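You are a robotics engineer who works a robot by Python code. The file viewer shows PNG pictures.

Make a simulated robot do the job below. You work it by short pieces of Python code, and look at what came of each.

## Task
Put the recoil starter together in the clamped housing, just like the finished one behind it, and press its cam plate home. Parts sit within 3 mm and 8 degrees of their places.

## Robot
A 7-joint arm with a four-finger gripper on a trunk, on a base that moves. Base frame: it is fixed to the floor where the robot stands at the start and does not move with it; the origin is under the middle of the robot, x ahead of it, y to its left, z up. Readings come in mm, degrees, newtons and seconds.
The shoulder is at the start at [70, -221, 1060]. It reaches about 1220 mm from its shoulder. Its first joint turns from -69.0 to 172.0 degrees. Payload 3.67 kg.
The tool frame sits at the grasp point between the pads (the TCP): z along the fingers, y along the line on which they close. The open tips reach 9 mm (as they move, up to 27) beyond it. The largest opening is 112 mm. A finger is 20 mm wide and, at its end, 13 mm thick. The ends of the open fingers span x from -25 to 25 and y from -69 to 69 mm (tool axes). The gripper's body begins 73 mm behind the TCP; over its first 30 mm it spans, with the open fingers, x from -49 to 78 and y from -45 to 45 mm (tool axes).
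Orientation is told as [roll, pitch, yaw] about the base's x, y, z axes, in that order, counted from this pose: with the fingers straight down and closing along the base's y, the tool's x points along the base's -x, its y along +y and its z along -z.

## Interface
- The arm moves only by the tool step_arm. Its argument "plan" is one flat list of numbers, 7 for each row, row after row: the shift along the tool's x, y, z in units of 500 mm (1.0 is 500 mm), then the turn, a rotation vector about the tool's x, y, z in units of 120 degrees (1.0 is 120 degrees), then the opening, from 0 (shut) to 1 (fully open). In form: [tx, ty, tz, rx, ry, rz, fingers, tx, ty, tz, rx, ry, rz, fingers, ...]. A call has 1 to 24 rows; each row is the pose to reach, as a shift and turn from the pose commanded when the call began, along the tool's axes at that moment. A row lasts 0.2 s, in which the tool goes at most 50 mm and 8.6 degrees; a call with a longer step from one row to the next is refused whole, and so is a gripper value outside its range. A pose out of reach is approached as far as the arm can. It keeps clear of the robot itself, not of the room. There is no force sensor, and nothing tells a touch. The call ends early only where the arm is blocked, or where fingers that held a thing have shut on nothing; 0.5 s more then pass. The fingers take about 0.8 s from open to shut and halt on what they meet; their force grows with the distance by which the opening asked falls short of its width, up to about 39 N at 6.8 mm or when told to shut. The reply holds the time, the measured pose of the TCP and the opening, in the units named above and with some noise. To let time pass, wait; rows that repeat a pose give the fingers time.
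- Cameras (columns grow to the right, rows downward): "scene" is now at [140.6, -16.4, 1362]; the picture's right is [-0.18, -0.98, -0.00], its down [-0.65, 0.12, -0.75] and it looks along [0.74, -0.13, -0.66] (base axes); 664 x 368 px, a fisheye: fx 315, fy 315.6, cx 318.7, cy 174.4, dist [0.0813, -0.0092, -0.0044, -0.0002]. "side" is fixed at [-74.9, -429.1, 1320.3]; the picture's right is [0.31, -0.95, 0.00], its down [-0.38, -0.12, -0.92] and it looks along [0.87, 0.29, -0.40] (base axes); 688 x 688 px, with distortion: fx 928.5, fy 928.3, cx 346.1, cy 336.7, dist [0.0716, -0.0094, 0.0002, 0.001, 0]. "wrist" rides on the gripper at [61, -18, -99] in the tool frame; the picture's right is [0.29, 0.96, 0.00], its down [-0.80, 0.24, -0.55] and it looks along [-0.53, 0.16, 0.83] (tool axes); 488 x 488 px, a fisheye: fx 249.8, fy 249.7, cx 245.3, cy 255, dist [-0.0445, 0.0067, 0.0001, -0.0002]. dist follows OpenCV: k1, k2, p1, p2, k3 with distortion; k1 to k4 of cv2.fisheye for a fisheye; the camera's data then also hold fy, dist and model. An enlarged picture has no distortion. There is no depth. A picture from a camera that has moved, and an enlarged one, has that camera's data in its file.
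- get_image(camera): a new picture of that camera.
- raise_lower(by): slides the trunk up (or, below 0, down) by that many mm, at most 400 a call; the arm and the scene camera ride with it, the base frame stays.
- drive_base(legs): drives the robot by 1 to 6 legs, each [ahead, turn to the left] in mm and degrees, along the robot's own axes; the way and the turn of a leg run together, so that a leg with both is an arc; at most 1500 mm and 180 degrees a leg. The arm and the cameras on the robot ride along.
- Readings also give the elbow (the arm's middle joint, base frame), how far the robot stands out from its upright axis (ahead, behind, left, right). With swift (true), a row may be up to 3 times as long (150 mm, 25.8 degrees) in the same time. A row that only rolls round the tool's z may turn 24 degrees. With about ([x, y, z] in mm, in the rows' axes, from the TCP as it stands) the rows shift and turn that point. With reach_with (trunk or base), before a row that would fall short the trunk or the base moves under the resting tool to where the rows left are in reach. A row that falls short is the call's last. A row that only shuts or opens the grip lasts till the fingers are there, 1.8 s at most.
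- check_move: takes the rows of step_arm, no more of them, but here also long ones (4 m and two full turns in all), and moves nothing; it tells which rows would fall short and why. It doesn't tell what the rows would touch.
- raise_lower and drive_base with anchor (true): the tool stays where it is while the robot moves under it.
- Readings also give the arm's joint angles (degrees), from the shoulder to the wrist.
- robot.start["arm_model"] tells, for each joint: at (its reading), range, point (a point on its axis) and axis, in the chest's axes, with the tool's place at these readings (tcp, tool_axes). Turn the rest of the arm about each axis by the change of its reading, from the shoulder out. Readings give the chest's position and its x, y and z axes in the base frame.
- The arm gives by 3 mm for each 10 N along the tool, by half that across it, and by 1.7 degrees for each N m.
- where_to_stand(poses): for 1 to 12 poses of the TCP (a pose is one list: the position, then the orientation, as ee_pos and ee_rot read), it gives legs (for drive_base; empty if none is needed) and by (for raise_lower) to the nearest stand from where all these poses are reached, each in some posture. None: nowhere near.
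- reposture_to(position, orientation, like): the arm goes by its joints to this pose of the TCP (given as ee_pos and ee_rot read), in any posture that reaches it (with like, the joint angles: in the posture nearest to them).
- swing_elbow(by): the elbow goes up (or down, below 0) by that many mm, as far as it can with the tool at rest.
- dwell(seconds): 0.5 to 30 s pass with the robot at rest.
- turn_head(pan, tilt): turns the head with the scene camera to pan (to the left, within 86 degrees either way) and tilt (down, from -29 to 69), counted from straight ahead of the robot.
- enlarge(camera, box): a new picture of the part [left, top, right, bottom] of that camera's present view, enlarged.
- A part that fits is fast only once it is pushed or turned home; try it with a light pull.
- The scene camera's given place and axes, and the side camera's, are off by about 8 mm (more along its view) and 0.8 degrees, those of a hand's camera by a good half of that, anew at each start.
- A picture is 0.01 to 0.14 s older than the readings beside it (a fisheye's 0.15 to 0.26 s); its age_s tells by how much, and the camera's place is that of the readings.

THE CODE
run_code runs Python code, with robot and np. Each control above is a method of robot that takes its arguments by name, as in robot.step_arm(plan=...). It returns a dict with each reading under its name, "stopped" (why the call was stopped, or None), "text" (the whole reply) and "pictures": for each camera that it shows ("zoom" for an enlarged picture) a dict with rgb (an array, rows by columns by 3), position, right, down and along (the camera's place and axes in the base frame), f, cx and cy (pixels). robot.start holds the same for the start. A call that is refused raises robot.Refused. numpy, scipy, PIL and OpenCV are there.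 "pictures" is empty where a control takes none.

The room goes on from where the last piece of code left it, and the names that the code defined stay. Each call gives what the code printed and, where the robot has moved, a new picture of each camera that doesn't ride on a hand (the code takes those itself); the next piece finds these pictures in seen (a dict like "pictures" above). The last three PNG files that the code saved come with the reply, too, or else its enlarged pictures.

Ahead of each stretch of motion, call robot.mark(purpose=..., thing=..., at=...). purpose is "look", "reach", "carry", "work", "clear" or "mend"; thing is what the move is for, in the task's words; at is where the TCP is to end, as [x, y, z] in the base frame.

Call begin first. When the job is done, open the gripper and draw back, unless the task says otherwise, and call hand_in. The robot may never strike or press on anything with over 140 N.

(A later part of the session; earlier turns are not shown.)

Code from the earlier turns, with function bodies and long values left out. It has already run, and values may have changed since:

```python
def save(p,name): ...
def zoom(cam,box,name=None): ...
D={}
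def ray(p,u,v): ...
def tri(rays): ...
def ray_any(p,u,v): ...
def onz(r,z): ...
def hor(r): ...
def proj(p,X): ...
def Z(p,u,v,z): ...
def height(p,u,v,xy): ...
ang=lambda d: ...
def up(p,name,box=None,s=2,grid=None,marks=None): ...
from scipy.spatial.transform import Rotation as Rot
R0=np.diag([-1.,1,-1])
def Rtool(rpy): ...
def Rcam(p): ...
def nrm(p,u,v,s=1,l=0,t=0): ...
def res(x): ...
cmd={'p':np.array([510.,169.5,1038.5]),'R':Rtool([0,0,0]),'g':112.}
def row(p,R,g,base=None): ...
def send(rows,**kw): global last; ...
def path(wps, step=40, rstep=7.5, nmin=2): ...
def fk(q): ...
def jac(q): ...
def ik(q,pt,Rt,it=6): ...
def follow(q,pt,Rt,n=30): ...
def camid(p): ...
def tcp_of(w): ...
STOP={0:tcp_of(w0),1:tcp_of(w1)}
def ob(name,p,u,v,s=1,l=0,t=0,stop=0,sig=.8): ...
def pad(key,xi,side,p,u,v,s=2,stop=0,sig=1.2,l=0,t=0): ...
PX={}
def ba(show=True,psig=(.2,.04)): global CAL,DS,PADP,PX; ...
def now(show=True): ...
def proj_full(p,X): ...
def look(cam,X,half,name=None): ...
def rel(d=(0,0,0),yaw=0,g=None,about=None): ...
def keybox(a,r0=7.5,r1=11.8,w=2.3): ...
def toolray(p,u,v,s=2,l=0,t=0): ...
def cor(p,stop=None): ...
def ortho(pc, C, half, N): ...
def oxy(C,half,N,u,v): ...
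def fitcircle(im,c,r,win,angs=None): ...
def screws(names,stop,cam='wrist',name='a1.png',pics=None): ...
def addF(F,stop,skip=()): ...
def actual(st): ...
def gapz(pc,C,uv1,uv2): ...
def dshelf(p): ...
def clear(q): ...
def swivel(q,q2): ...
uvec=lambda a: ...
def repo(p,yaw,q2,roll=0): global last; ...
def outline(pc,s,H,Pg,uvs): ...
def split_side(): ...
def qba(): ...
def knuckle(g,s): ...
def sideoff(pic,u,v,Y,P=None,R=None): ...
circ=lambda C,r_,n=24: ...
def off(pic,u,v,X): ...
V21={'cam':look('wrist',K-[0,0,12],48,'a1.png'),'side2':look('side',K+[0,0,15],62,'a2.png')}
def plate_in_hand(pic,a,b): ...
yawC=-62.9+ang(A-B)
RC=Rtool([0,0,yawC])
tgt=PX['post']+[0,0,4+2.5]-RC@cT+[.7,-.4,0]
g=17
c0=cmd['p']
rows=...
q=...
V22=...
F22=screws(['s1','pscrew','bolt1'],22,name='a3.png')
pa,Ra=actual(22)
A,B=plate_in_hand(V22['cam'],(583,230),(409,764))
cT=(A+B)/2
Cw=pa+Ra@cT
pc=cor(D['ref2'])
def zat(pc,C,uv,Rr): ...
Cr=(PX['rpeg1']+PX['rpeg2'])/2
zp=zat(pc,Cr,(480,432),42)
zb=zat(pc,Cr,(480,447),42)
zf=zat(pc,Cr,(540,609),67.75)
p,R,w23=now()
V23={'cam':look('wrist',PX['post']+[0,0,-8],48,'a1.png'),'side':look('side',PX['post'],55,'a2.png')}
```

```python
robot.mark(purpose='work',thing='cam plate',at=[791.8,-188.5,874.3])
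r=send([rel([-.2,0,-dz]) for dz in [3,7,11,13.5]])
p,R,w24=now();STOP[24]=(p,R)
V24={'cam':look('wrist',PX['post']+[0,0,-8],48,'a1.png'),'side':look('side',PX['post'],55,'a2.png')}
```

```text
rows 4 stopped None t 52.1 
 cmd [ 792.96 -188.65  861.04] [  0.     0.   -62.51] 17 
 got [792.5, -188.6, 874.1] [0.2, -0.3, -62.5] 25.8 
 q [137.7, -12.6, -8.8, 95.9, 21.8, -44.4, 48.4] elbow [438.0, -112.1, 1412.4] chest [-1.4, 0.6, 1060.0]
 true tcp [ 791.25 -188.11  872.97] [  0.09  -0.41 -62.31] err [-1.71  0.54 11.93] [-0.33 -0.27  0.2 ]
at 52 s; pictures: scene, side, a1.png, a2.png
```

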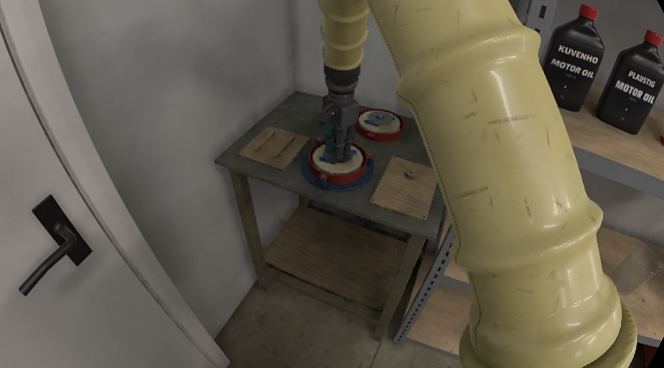

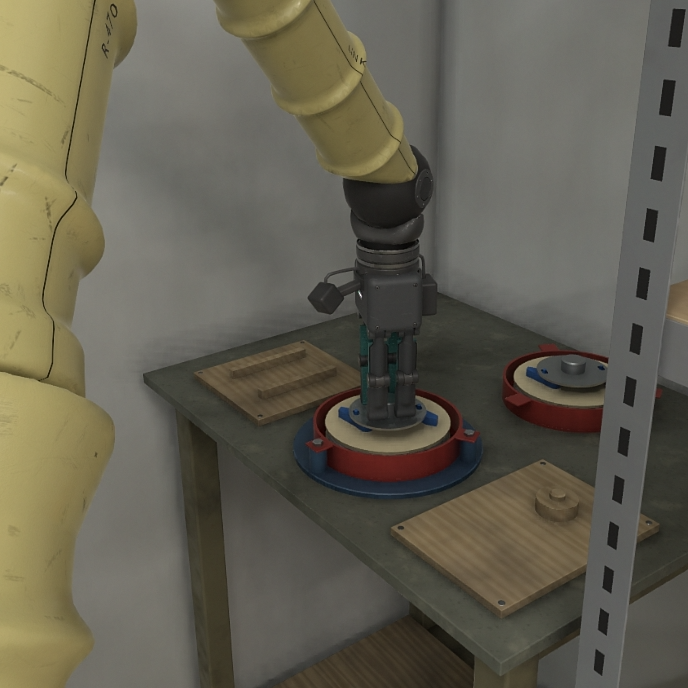

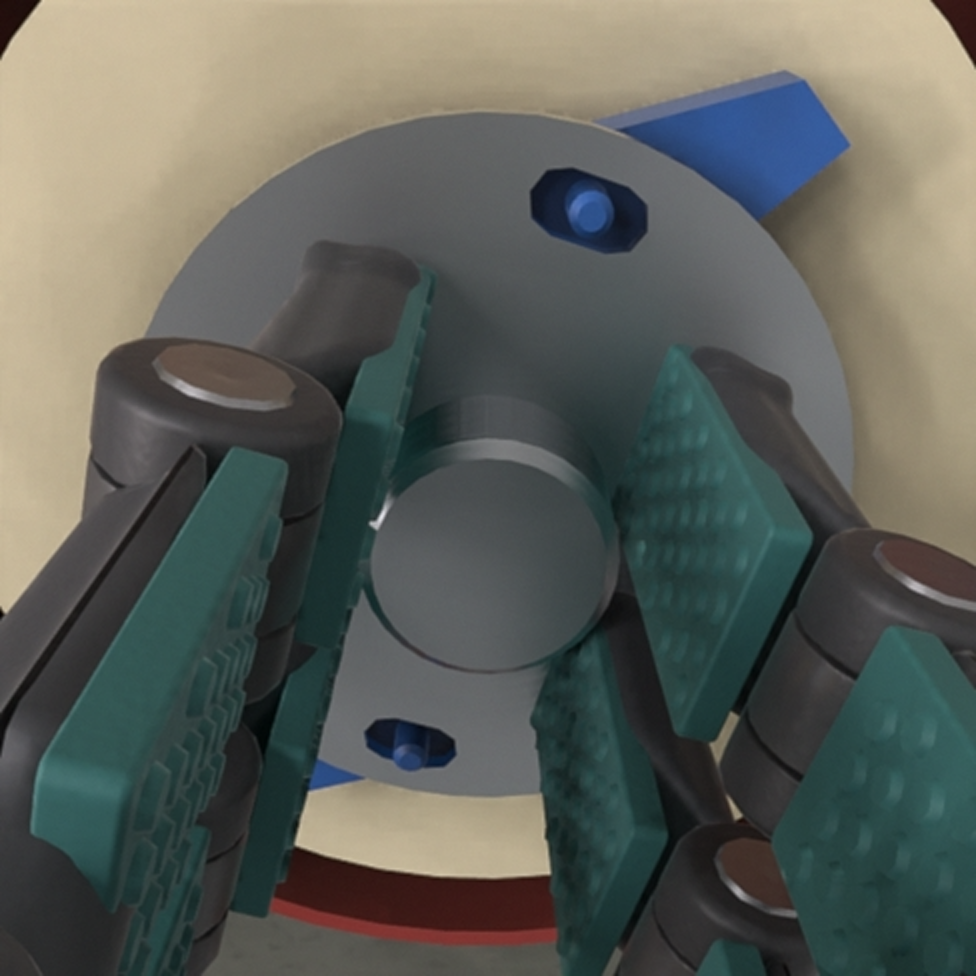

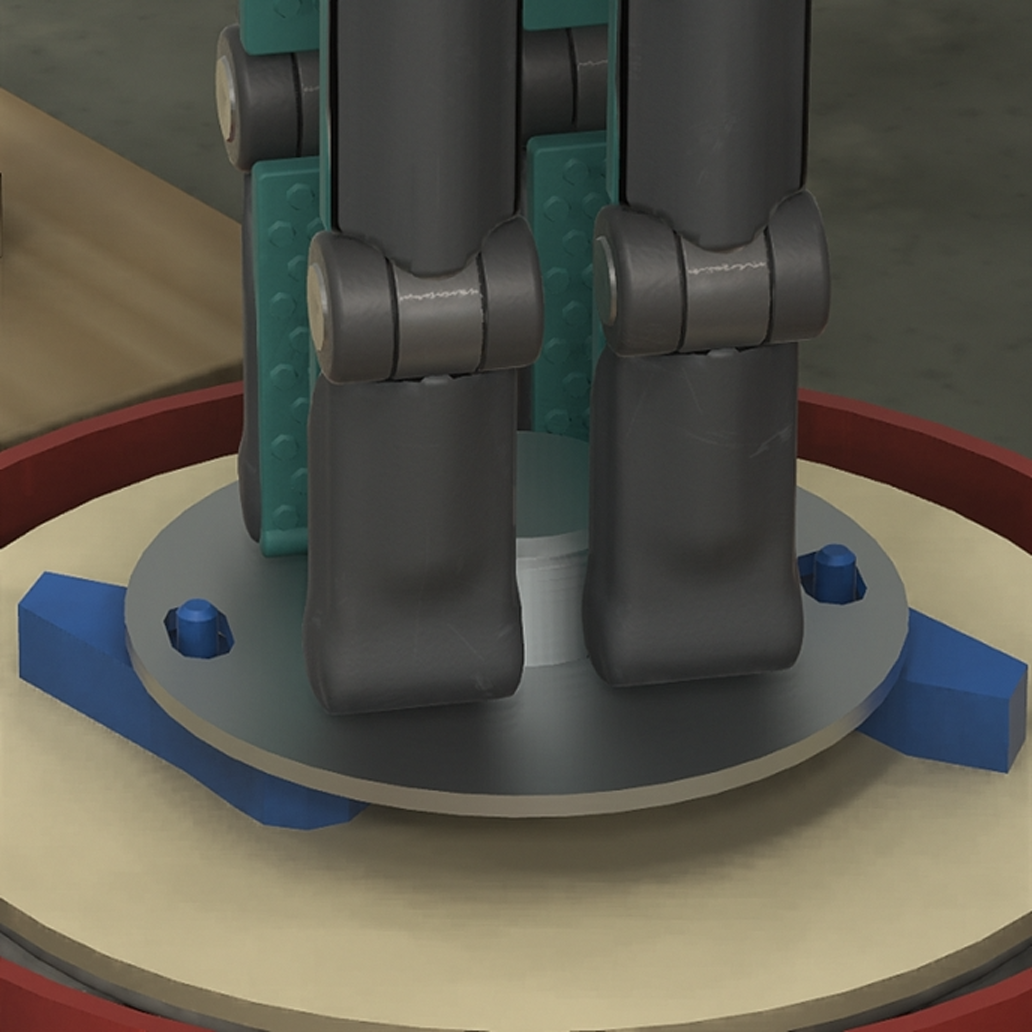

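```python
robot.mark(purpose='work',thing='cam plate',at=[791.8,-188.5,873.6])
r=send([rel([-.3,0,dz]) for dz in [6,12,15,15.8]])
p,R,w25=now()
V25={'side':look('side',PX['post'],55,'a2.png')}
for V in (V23,V24,V25):
    im=np.asarray(V['side']['rgb']).astype(float)[515:560,335:355].mean((1,2));gq=np.abs(np.gradient(im));print(V['side']['cy'],np.argsort(-gq)[:5]+515)
```

```text
rows 4 stopped None t 53.2 
 cmd [ 792.66 -188.65  876.84] [  0.     0.   -62.51] 17 
 got [792.5, -188.6, 874.0] [0.2, -0.4, -62.3] 25.8 
 q [138.1, -12.7, -8.7, 96.3, 21.8, -44.3, 48.4] elbow [437.2, -110.8, 1414.6] chest [0.6, 0.0, 1058.3]
 true tcp [ 791.19 -188.07  872.92] [  0.06  -0.38 -62.29] err [-1.47  0.58 -3.91] [-0.31 -0.23  0.22]
-89.6 [539 524 525 540 538]
-89.6 [544 545 530 529 531]
-89.6 [544 530 545 529 531]
at 53 s; pictures: scene, side, a2.png
```

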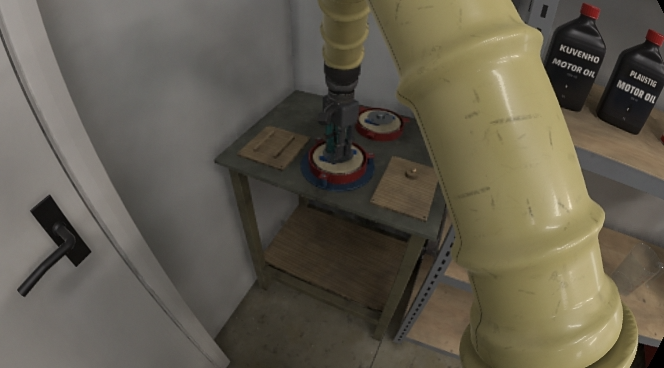

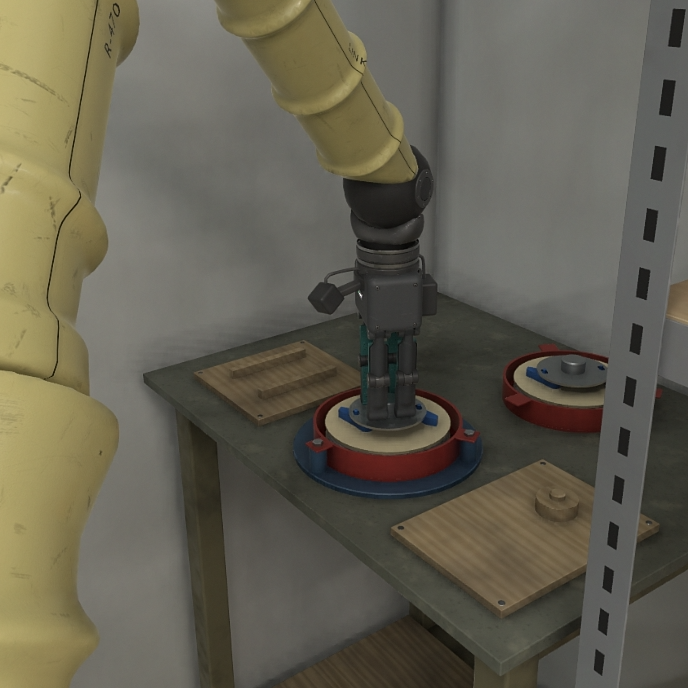

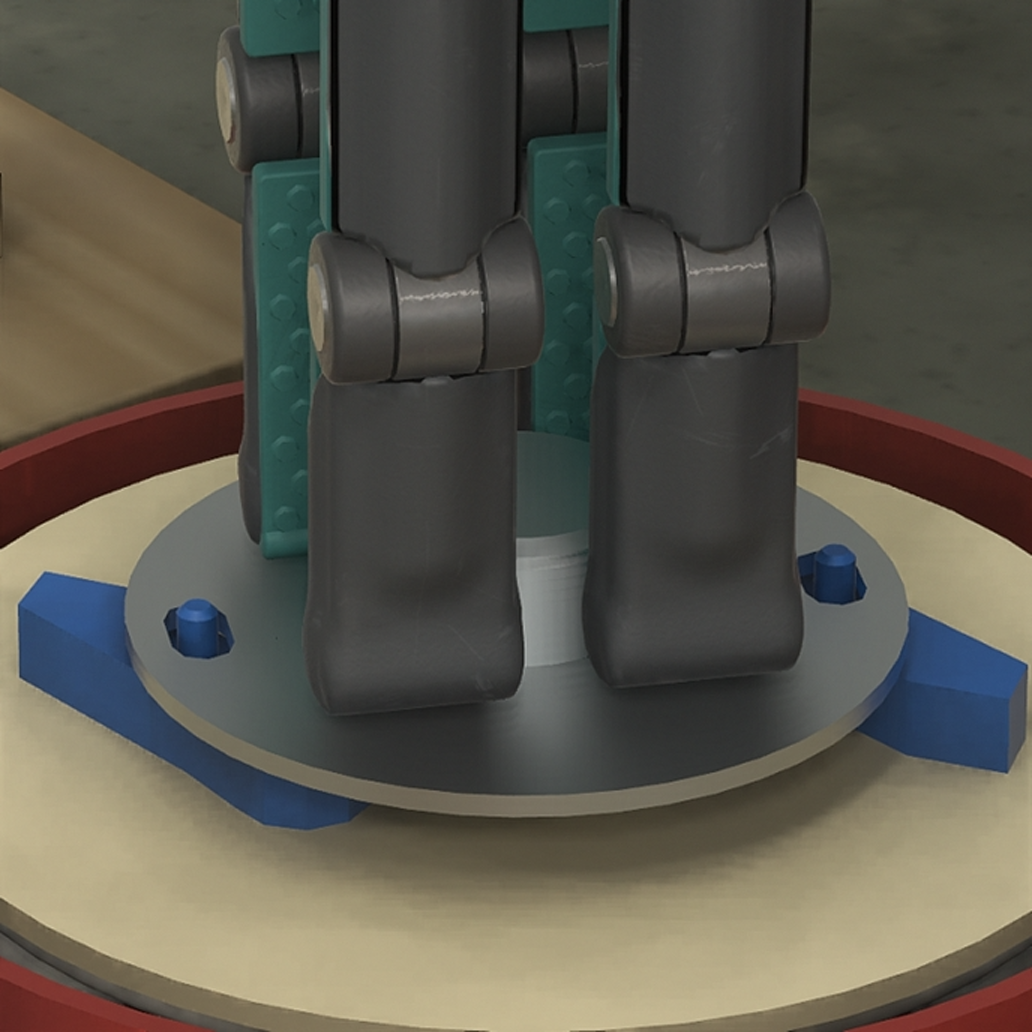

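```python
r=robot.dwell(seconds=.5);print(r['ee_pos'],r['ee_rot'],r['chest position'],r['joint angles'],cmd['p'])
p,R,w=now()
V26={'side':look('side',PX['post'],55,'a2.png')}
for V in (V24,V25,V26):
    im=np.asarray(V['side']['rgb']).astype(float)[515:560,335:355].mean((1,2));gq=np.abs(np.gradient(im));print(V['side']['cy'],np.argsort(-gq)[:5]+515)
```

```text
[792.5, -188.6, 874.0] [0.2, -0.4, -62.3] [0.6, 0.0, 1058.5] [138.1, -12.7, -8.7, 96.3, 21.8, -44.3, 48.4] [ 792.66 -188.65  876.84]
 true tcp [ 791.2  -188.07  872.93] [  0.06  -0.38 -62.29] err [-1.46  0.58 -3.91] [-0.31 -0.23  0.22]
-89.6 [544 545 530 529 531]
-89.6 [544 530 545 529 531]
-89.6 [544 530 545 529 531]
at 54 s; pictures: scene, side, a2.png
```

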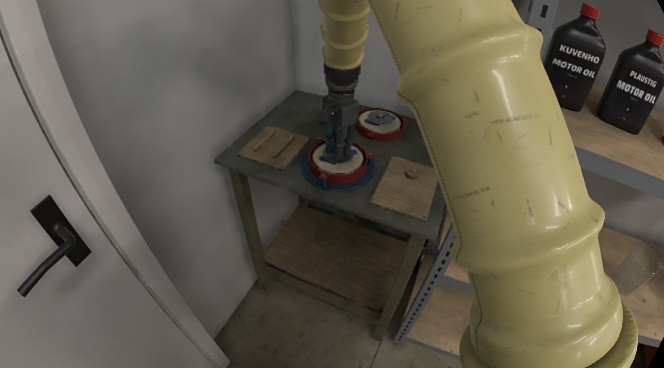

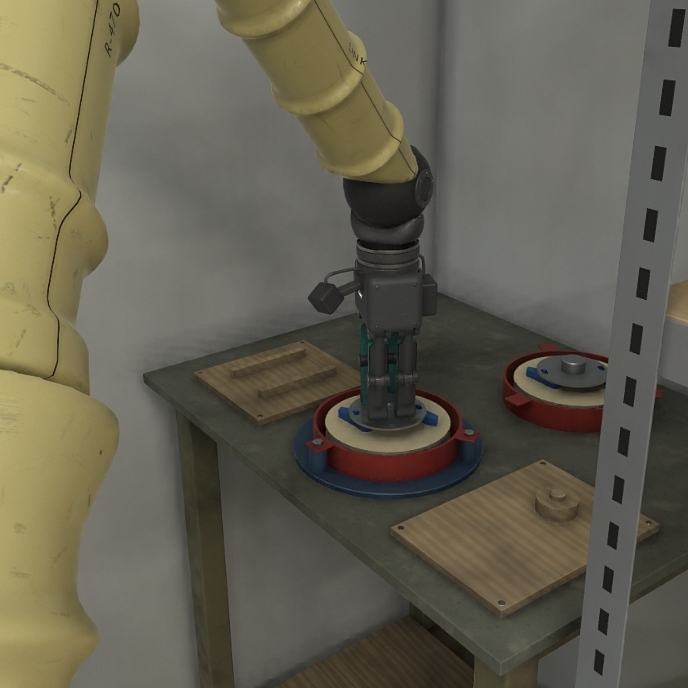

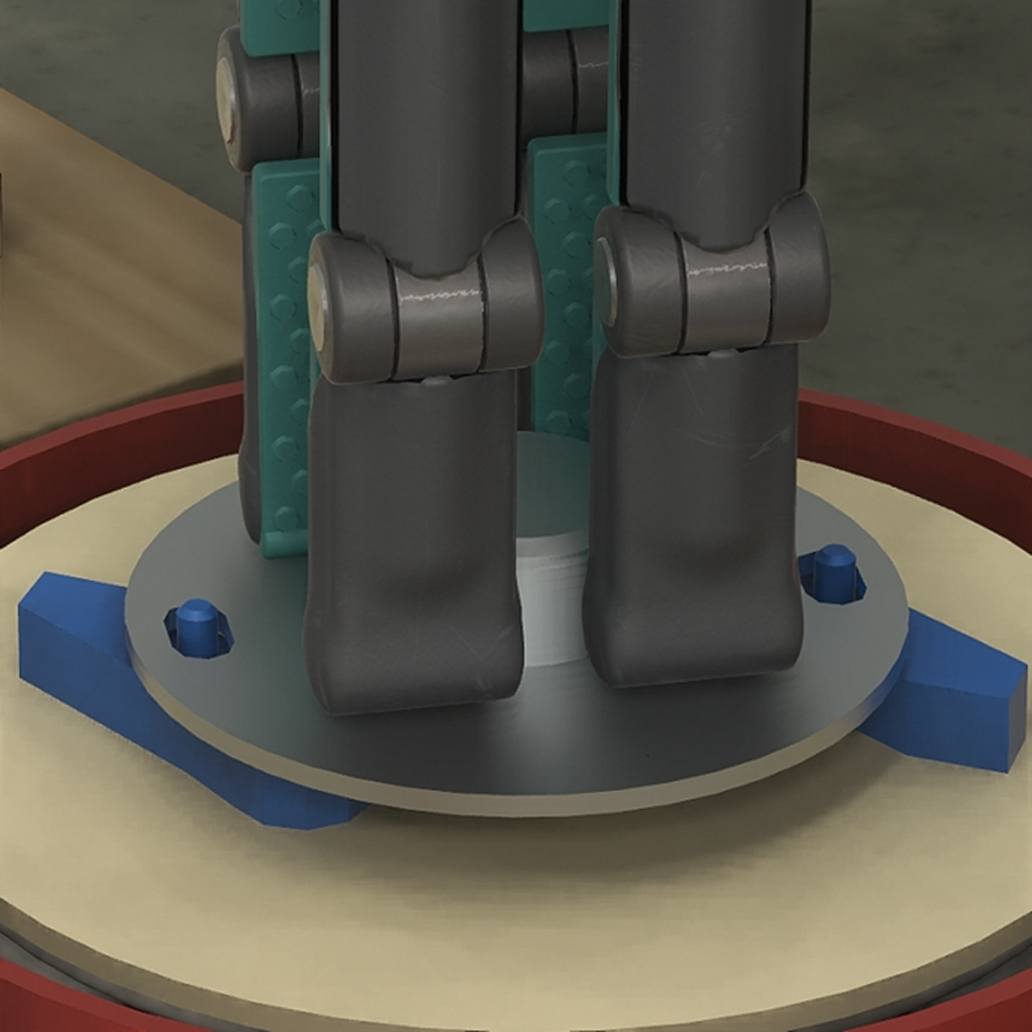

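```python
c0=cmd['p'].copy();end=c0+[-45,0,125]
rows=[rel([0,0,-2.5],g=40),rel([0,0,8],g=48),rel([-2,0,32],g=64),rel([-14,0,68],g=84),rel([-34,0,105],g=104),rel([-45,0,125],g=112)]
q=np.array(last['joint angles'])
for p_,R_,g_ in rows: q=ik(q,p_,R_)
print(q,clear(q));assert min(clear(q))>100
robot.mark(purpose='clear',thing='cam plate',at=[float(v) for v in end])
r=send(rows)
E={'side':look('side',PX['post']-[0,0,15],85,'a1.png'),'wrist':look('wrist',PX['post']-[0,0,12],80,'a2.png'),'scene':zoom('scene',[295,95,415,200],'a3.png')}
```

```text
[150.57 -13.69  -8.96 100.36  20.48 -53.28  48.69] (213, 279)
rows 6 stopped None t 55.4 
 cmd [ 747.66 -188.65 1001.84] [  0.     0.   -62.51] 112 
 got [748.6, -189.1, 1001.1] [0.0, -0.1, -62.6] 111.9 
 q [150.9, -11.7, -7.0, 100.3, 17.1, -52.5, 51.4] elbow [347.1, -121.5, 1486.7] chest [0.5, 0.3, 1059.2]
at 55 s; pictures: scene, side, a1.png, a2.png, a3.png
```

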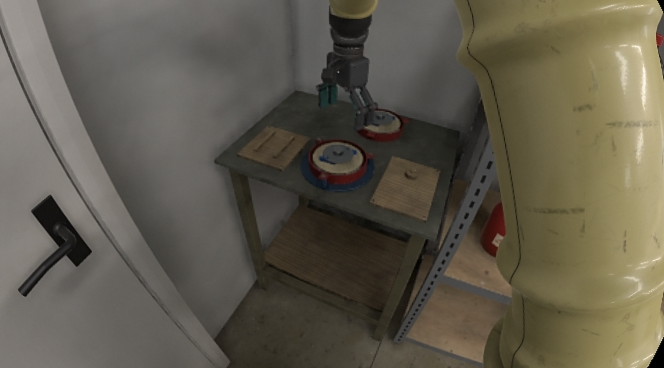

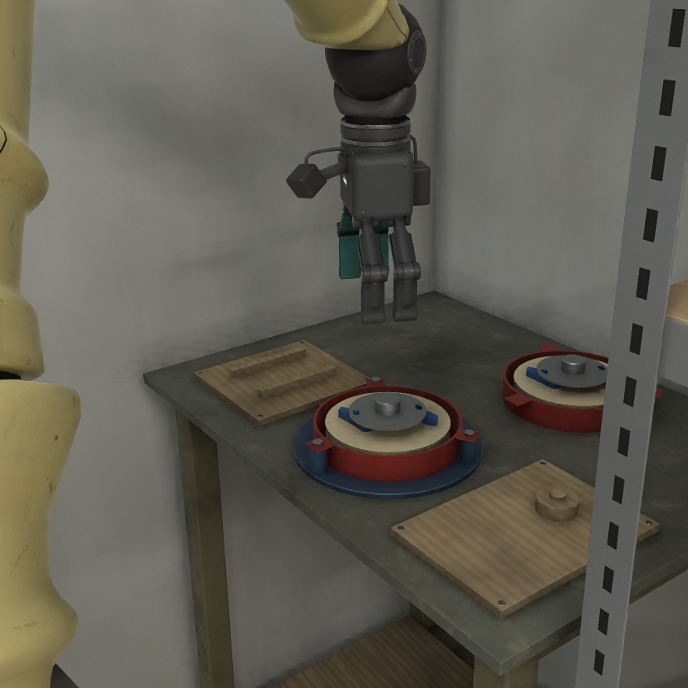

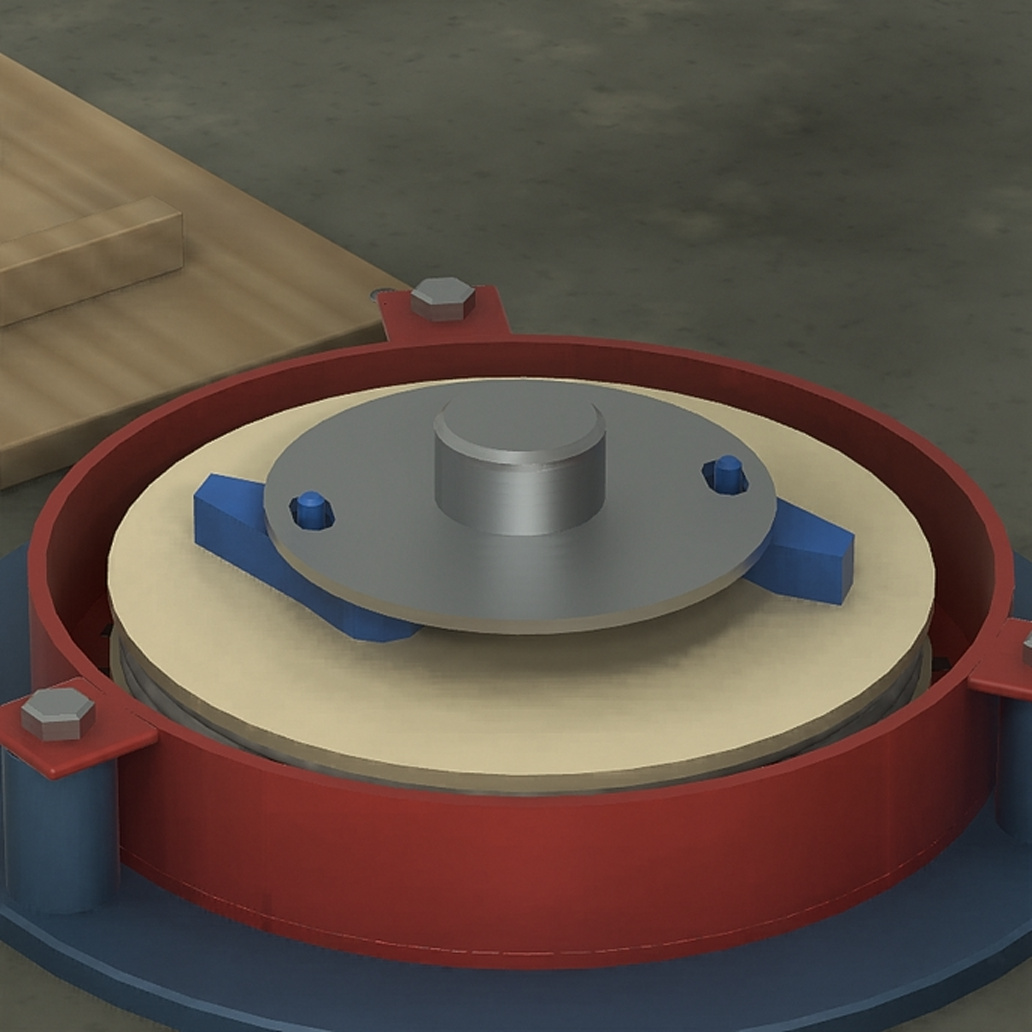

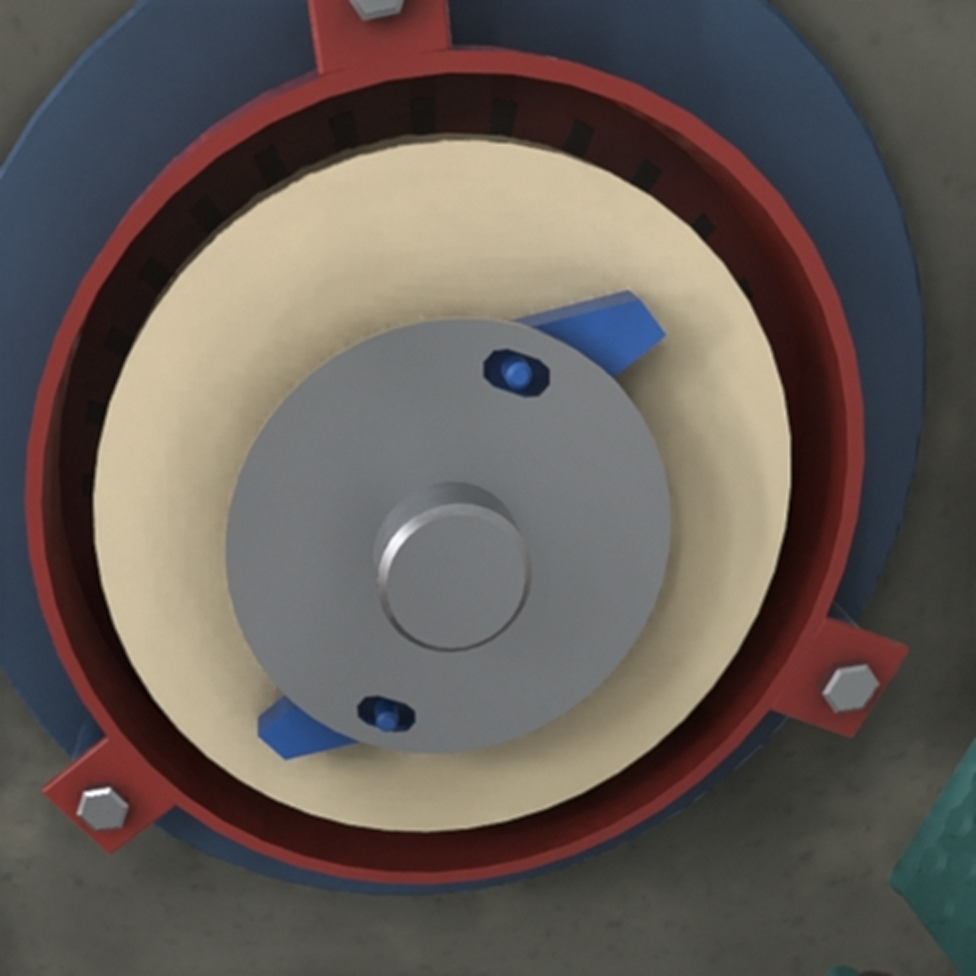

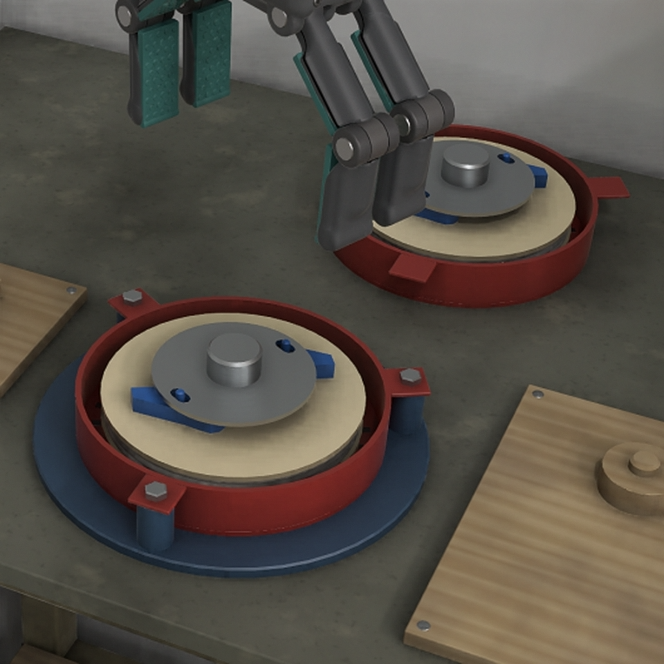

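```python
pc=cor(E['side']);C=PX['post']
zp=zat(pc,C,(520/1.5,619/1.5),42);zf=zat(pc,C,(520/1.5,774/1.5),67.75);zr=zat(pc,C,(520/1.5,806/1.5),78.5);print('ours plate-face',zp-zf,'face-rim',zf-zr,'(ref 12.95, -0.92)')
print('ours pegs',ang(PX['gN']-PX['gF']),'ear',ang(PX['bolt1']-C))
s1_=Z(pc,312/1.5,513/1.5,zp);s2_=Z(pc,725/1.5,477/1.5,zp);print('ours slots',ang(s1_-s2_),(s1_+s2_)/2-C)
pr=cor(D['ref']);Cr=(PX['rpeg1']+PX['rpeg2'])/2;ze=Cr[2]-15
e_=(Z(pr,77,387,ze)+Z(pr,142,421,ze))/2;print('ref pegs',ang(PX['rpeg1']-PX['rpeg2']),'ear',ang(e_-Cr))
```

```text
ours plate-face 12.950210669856006 face-rim -0.6844708950991389 (ref 12.95, -0.92)
ours pegs 117.06462898647099 ear 143.9827866996338
ours slots 116.98481963752224 [ -0.29  -0.09 -10.54]
ref pegs 113.22719780231158 ear 143.42141682432128
at 55 s; pictures: none, as the robot has not moved
```

Request:
hand_in()

```text
Handed in.
```

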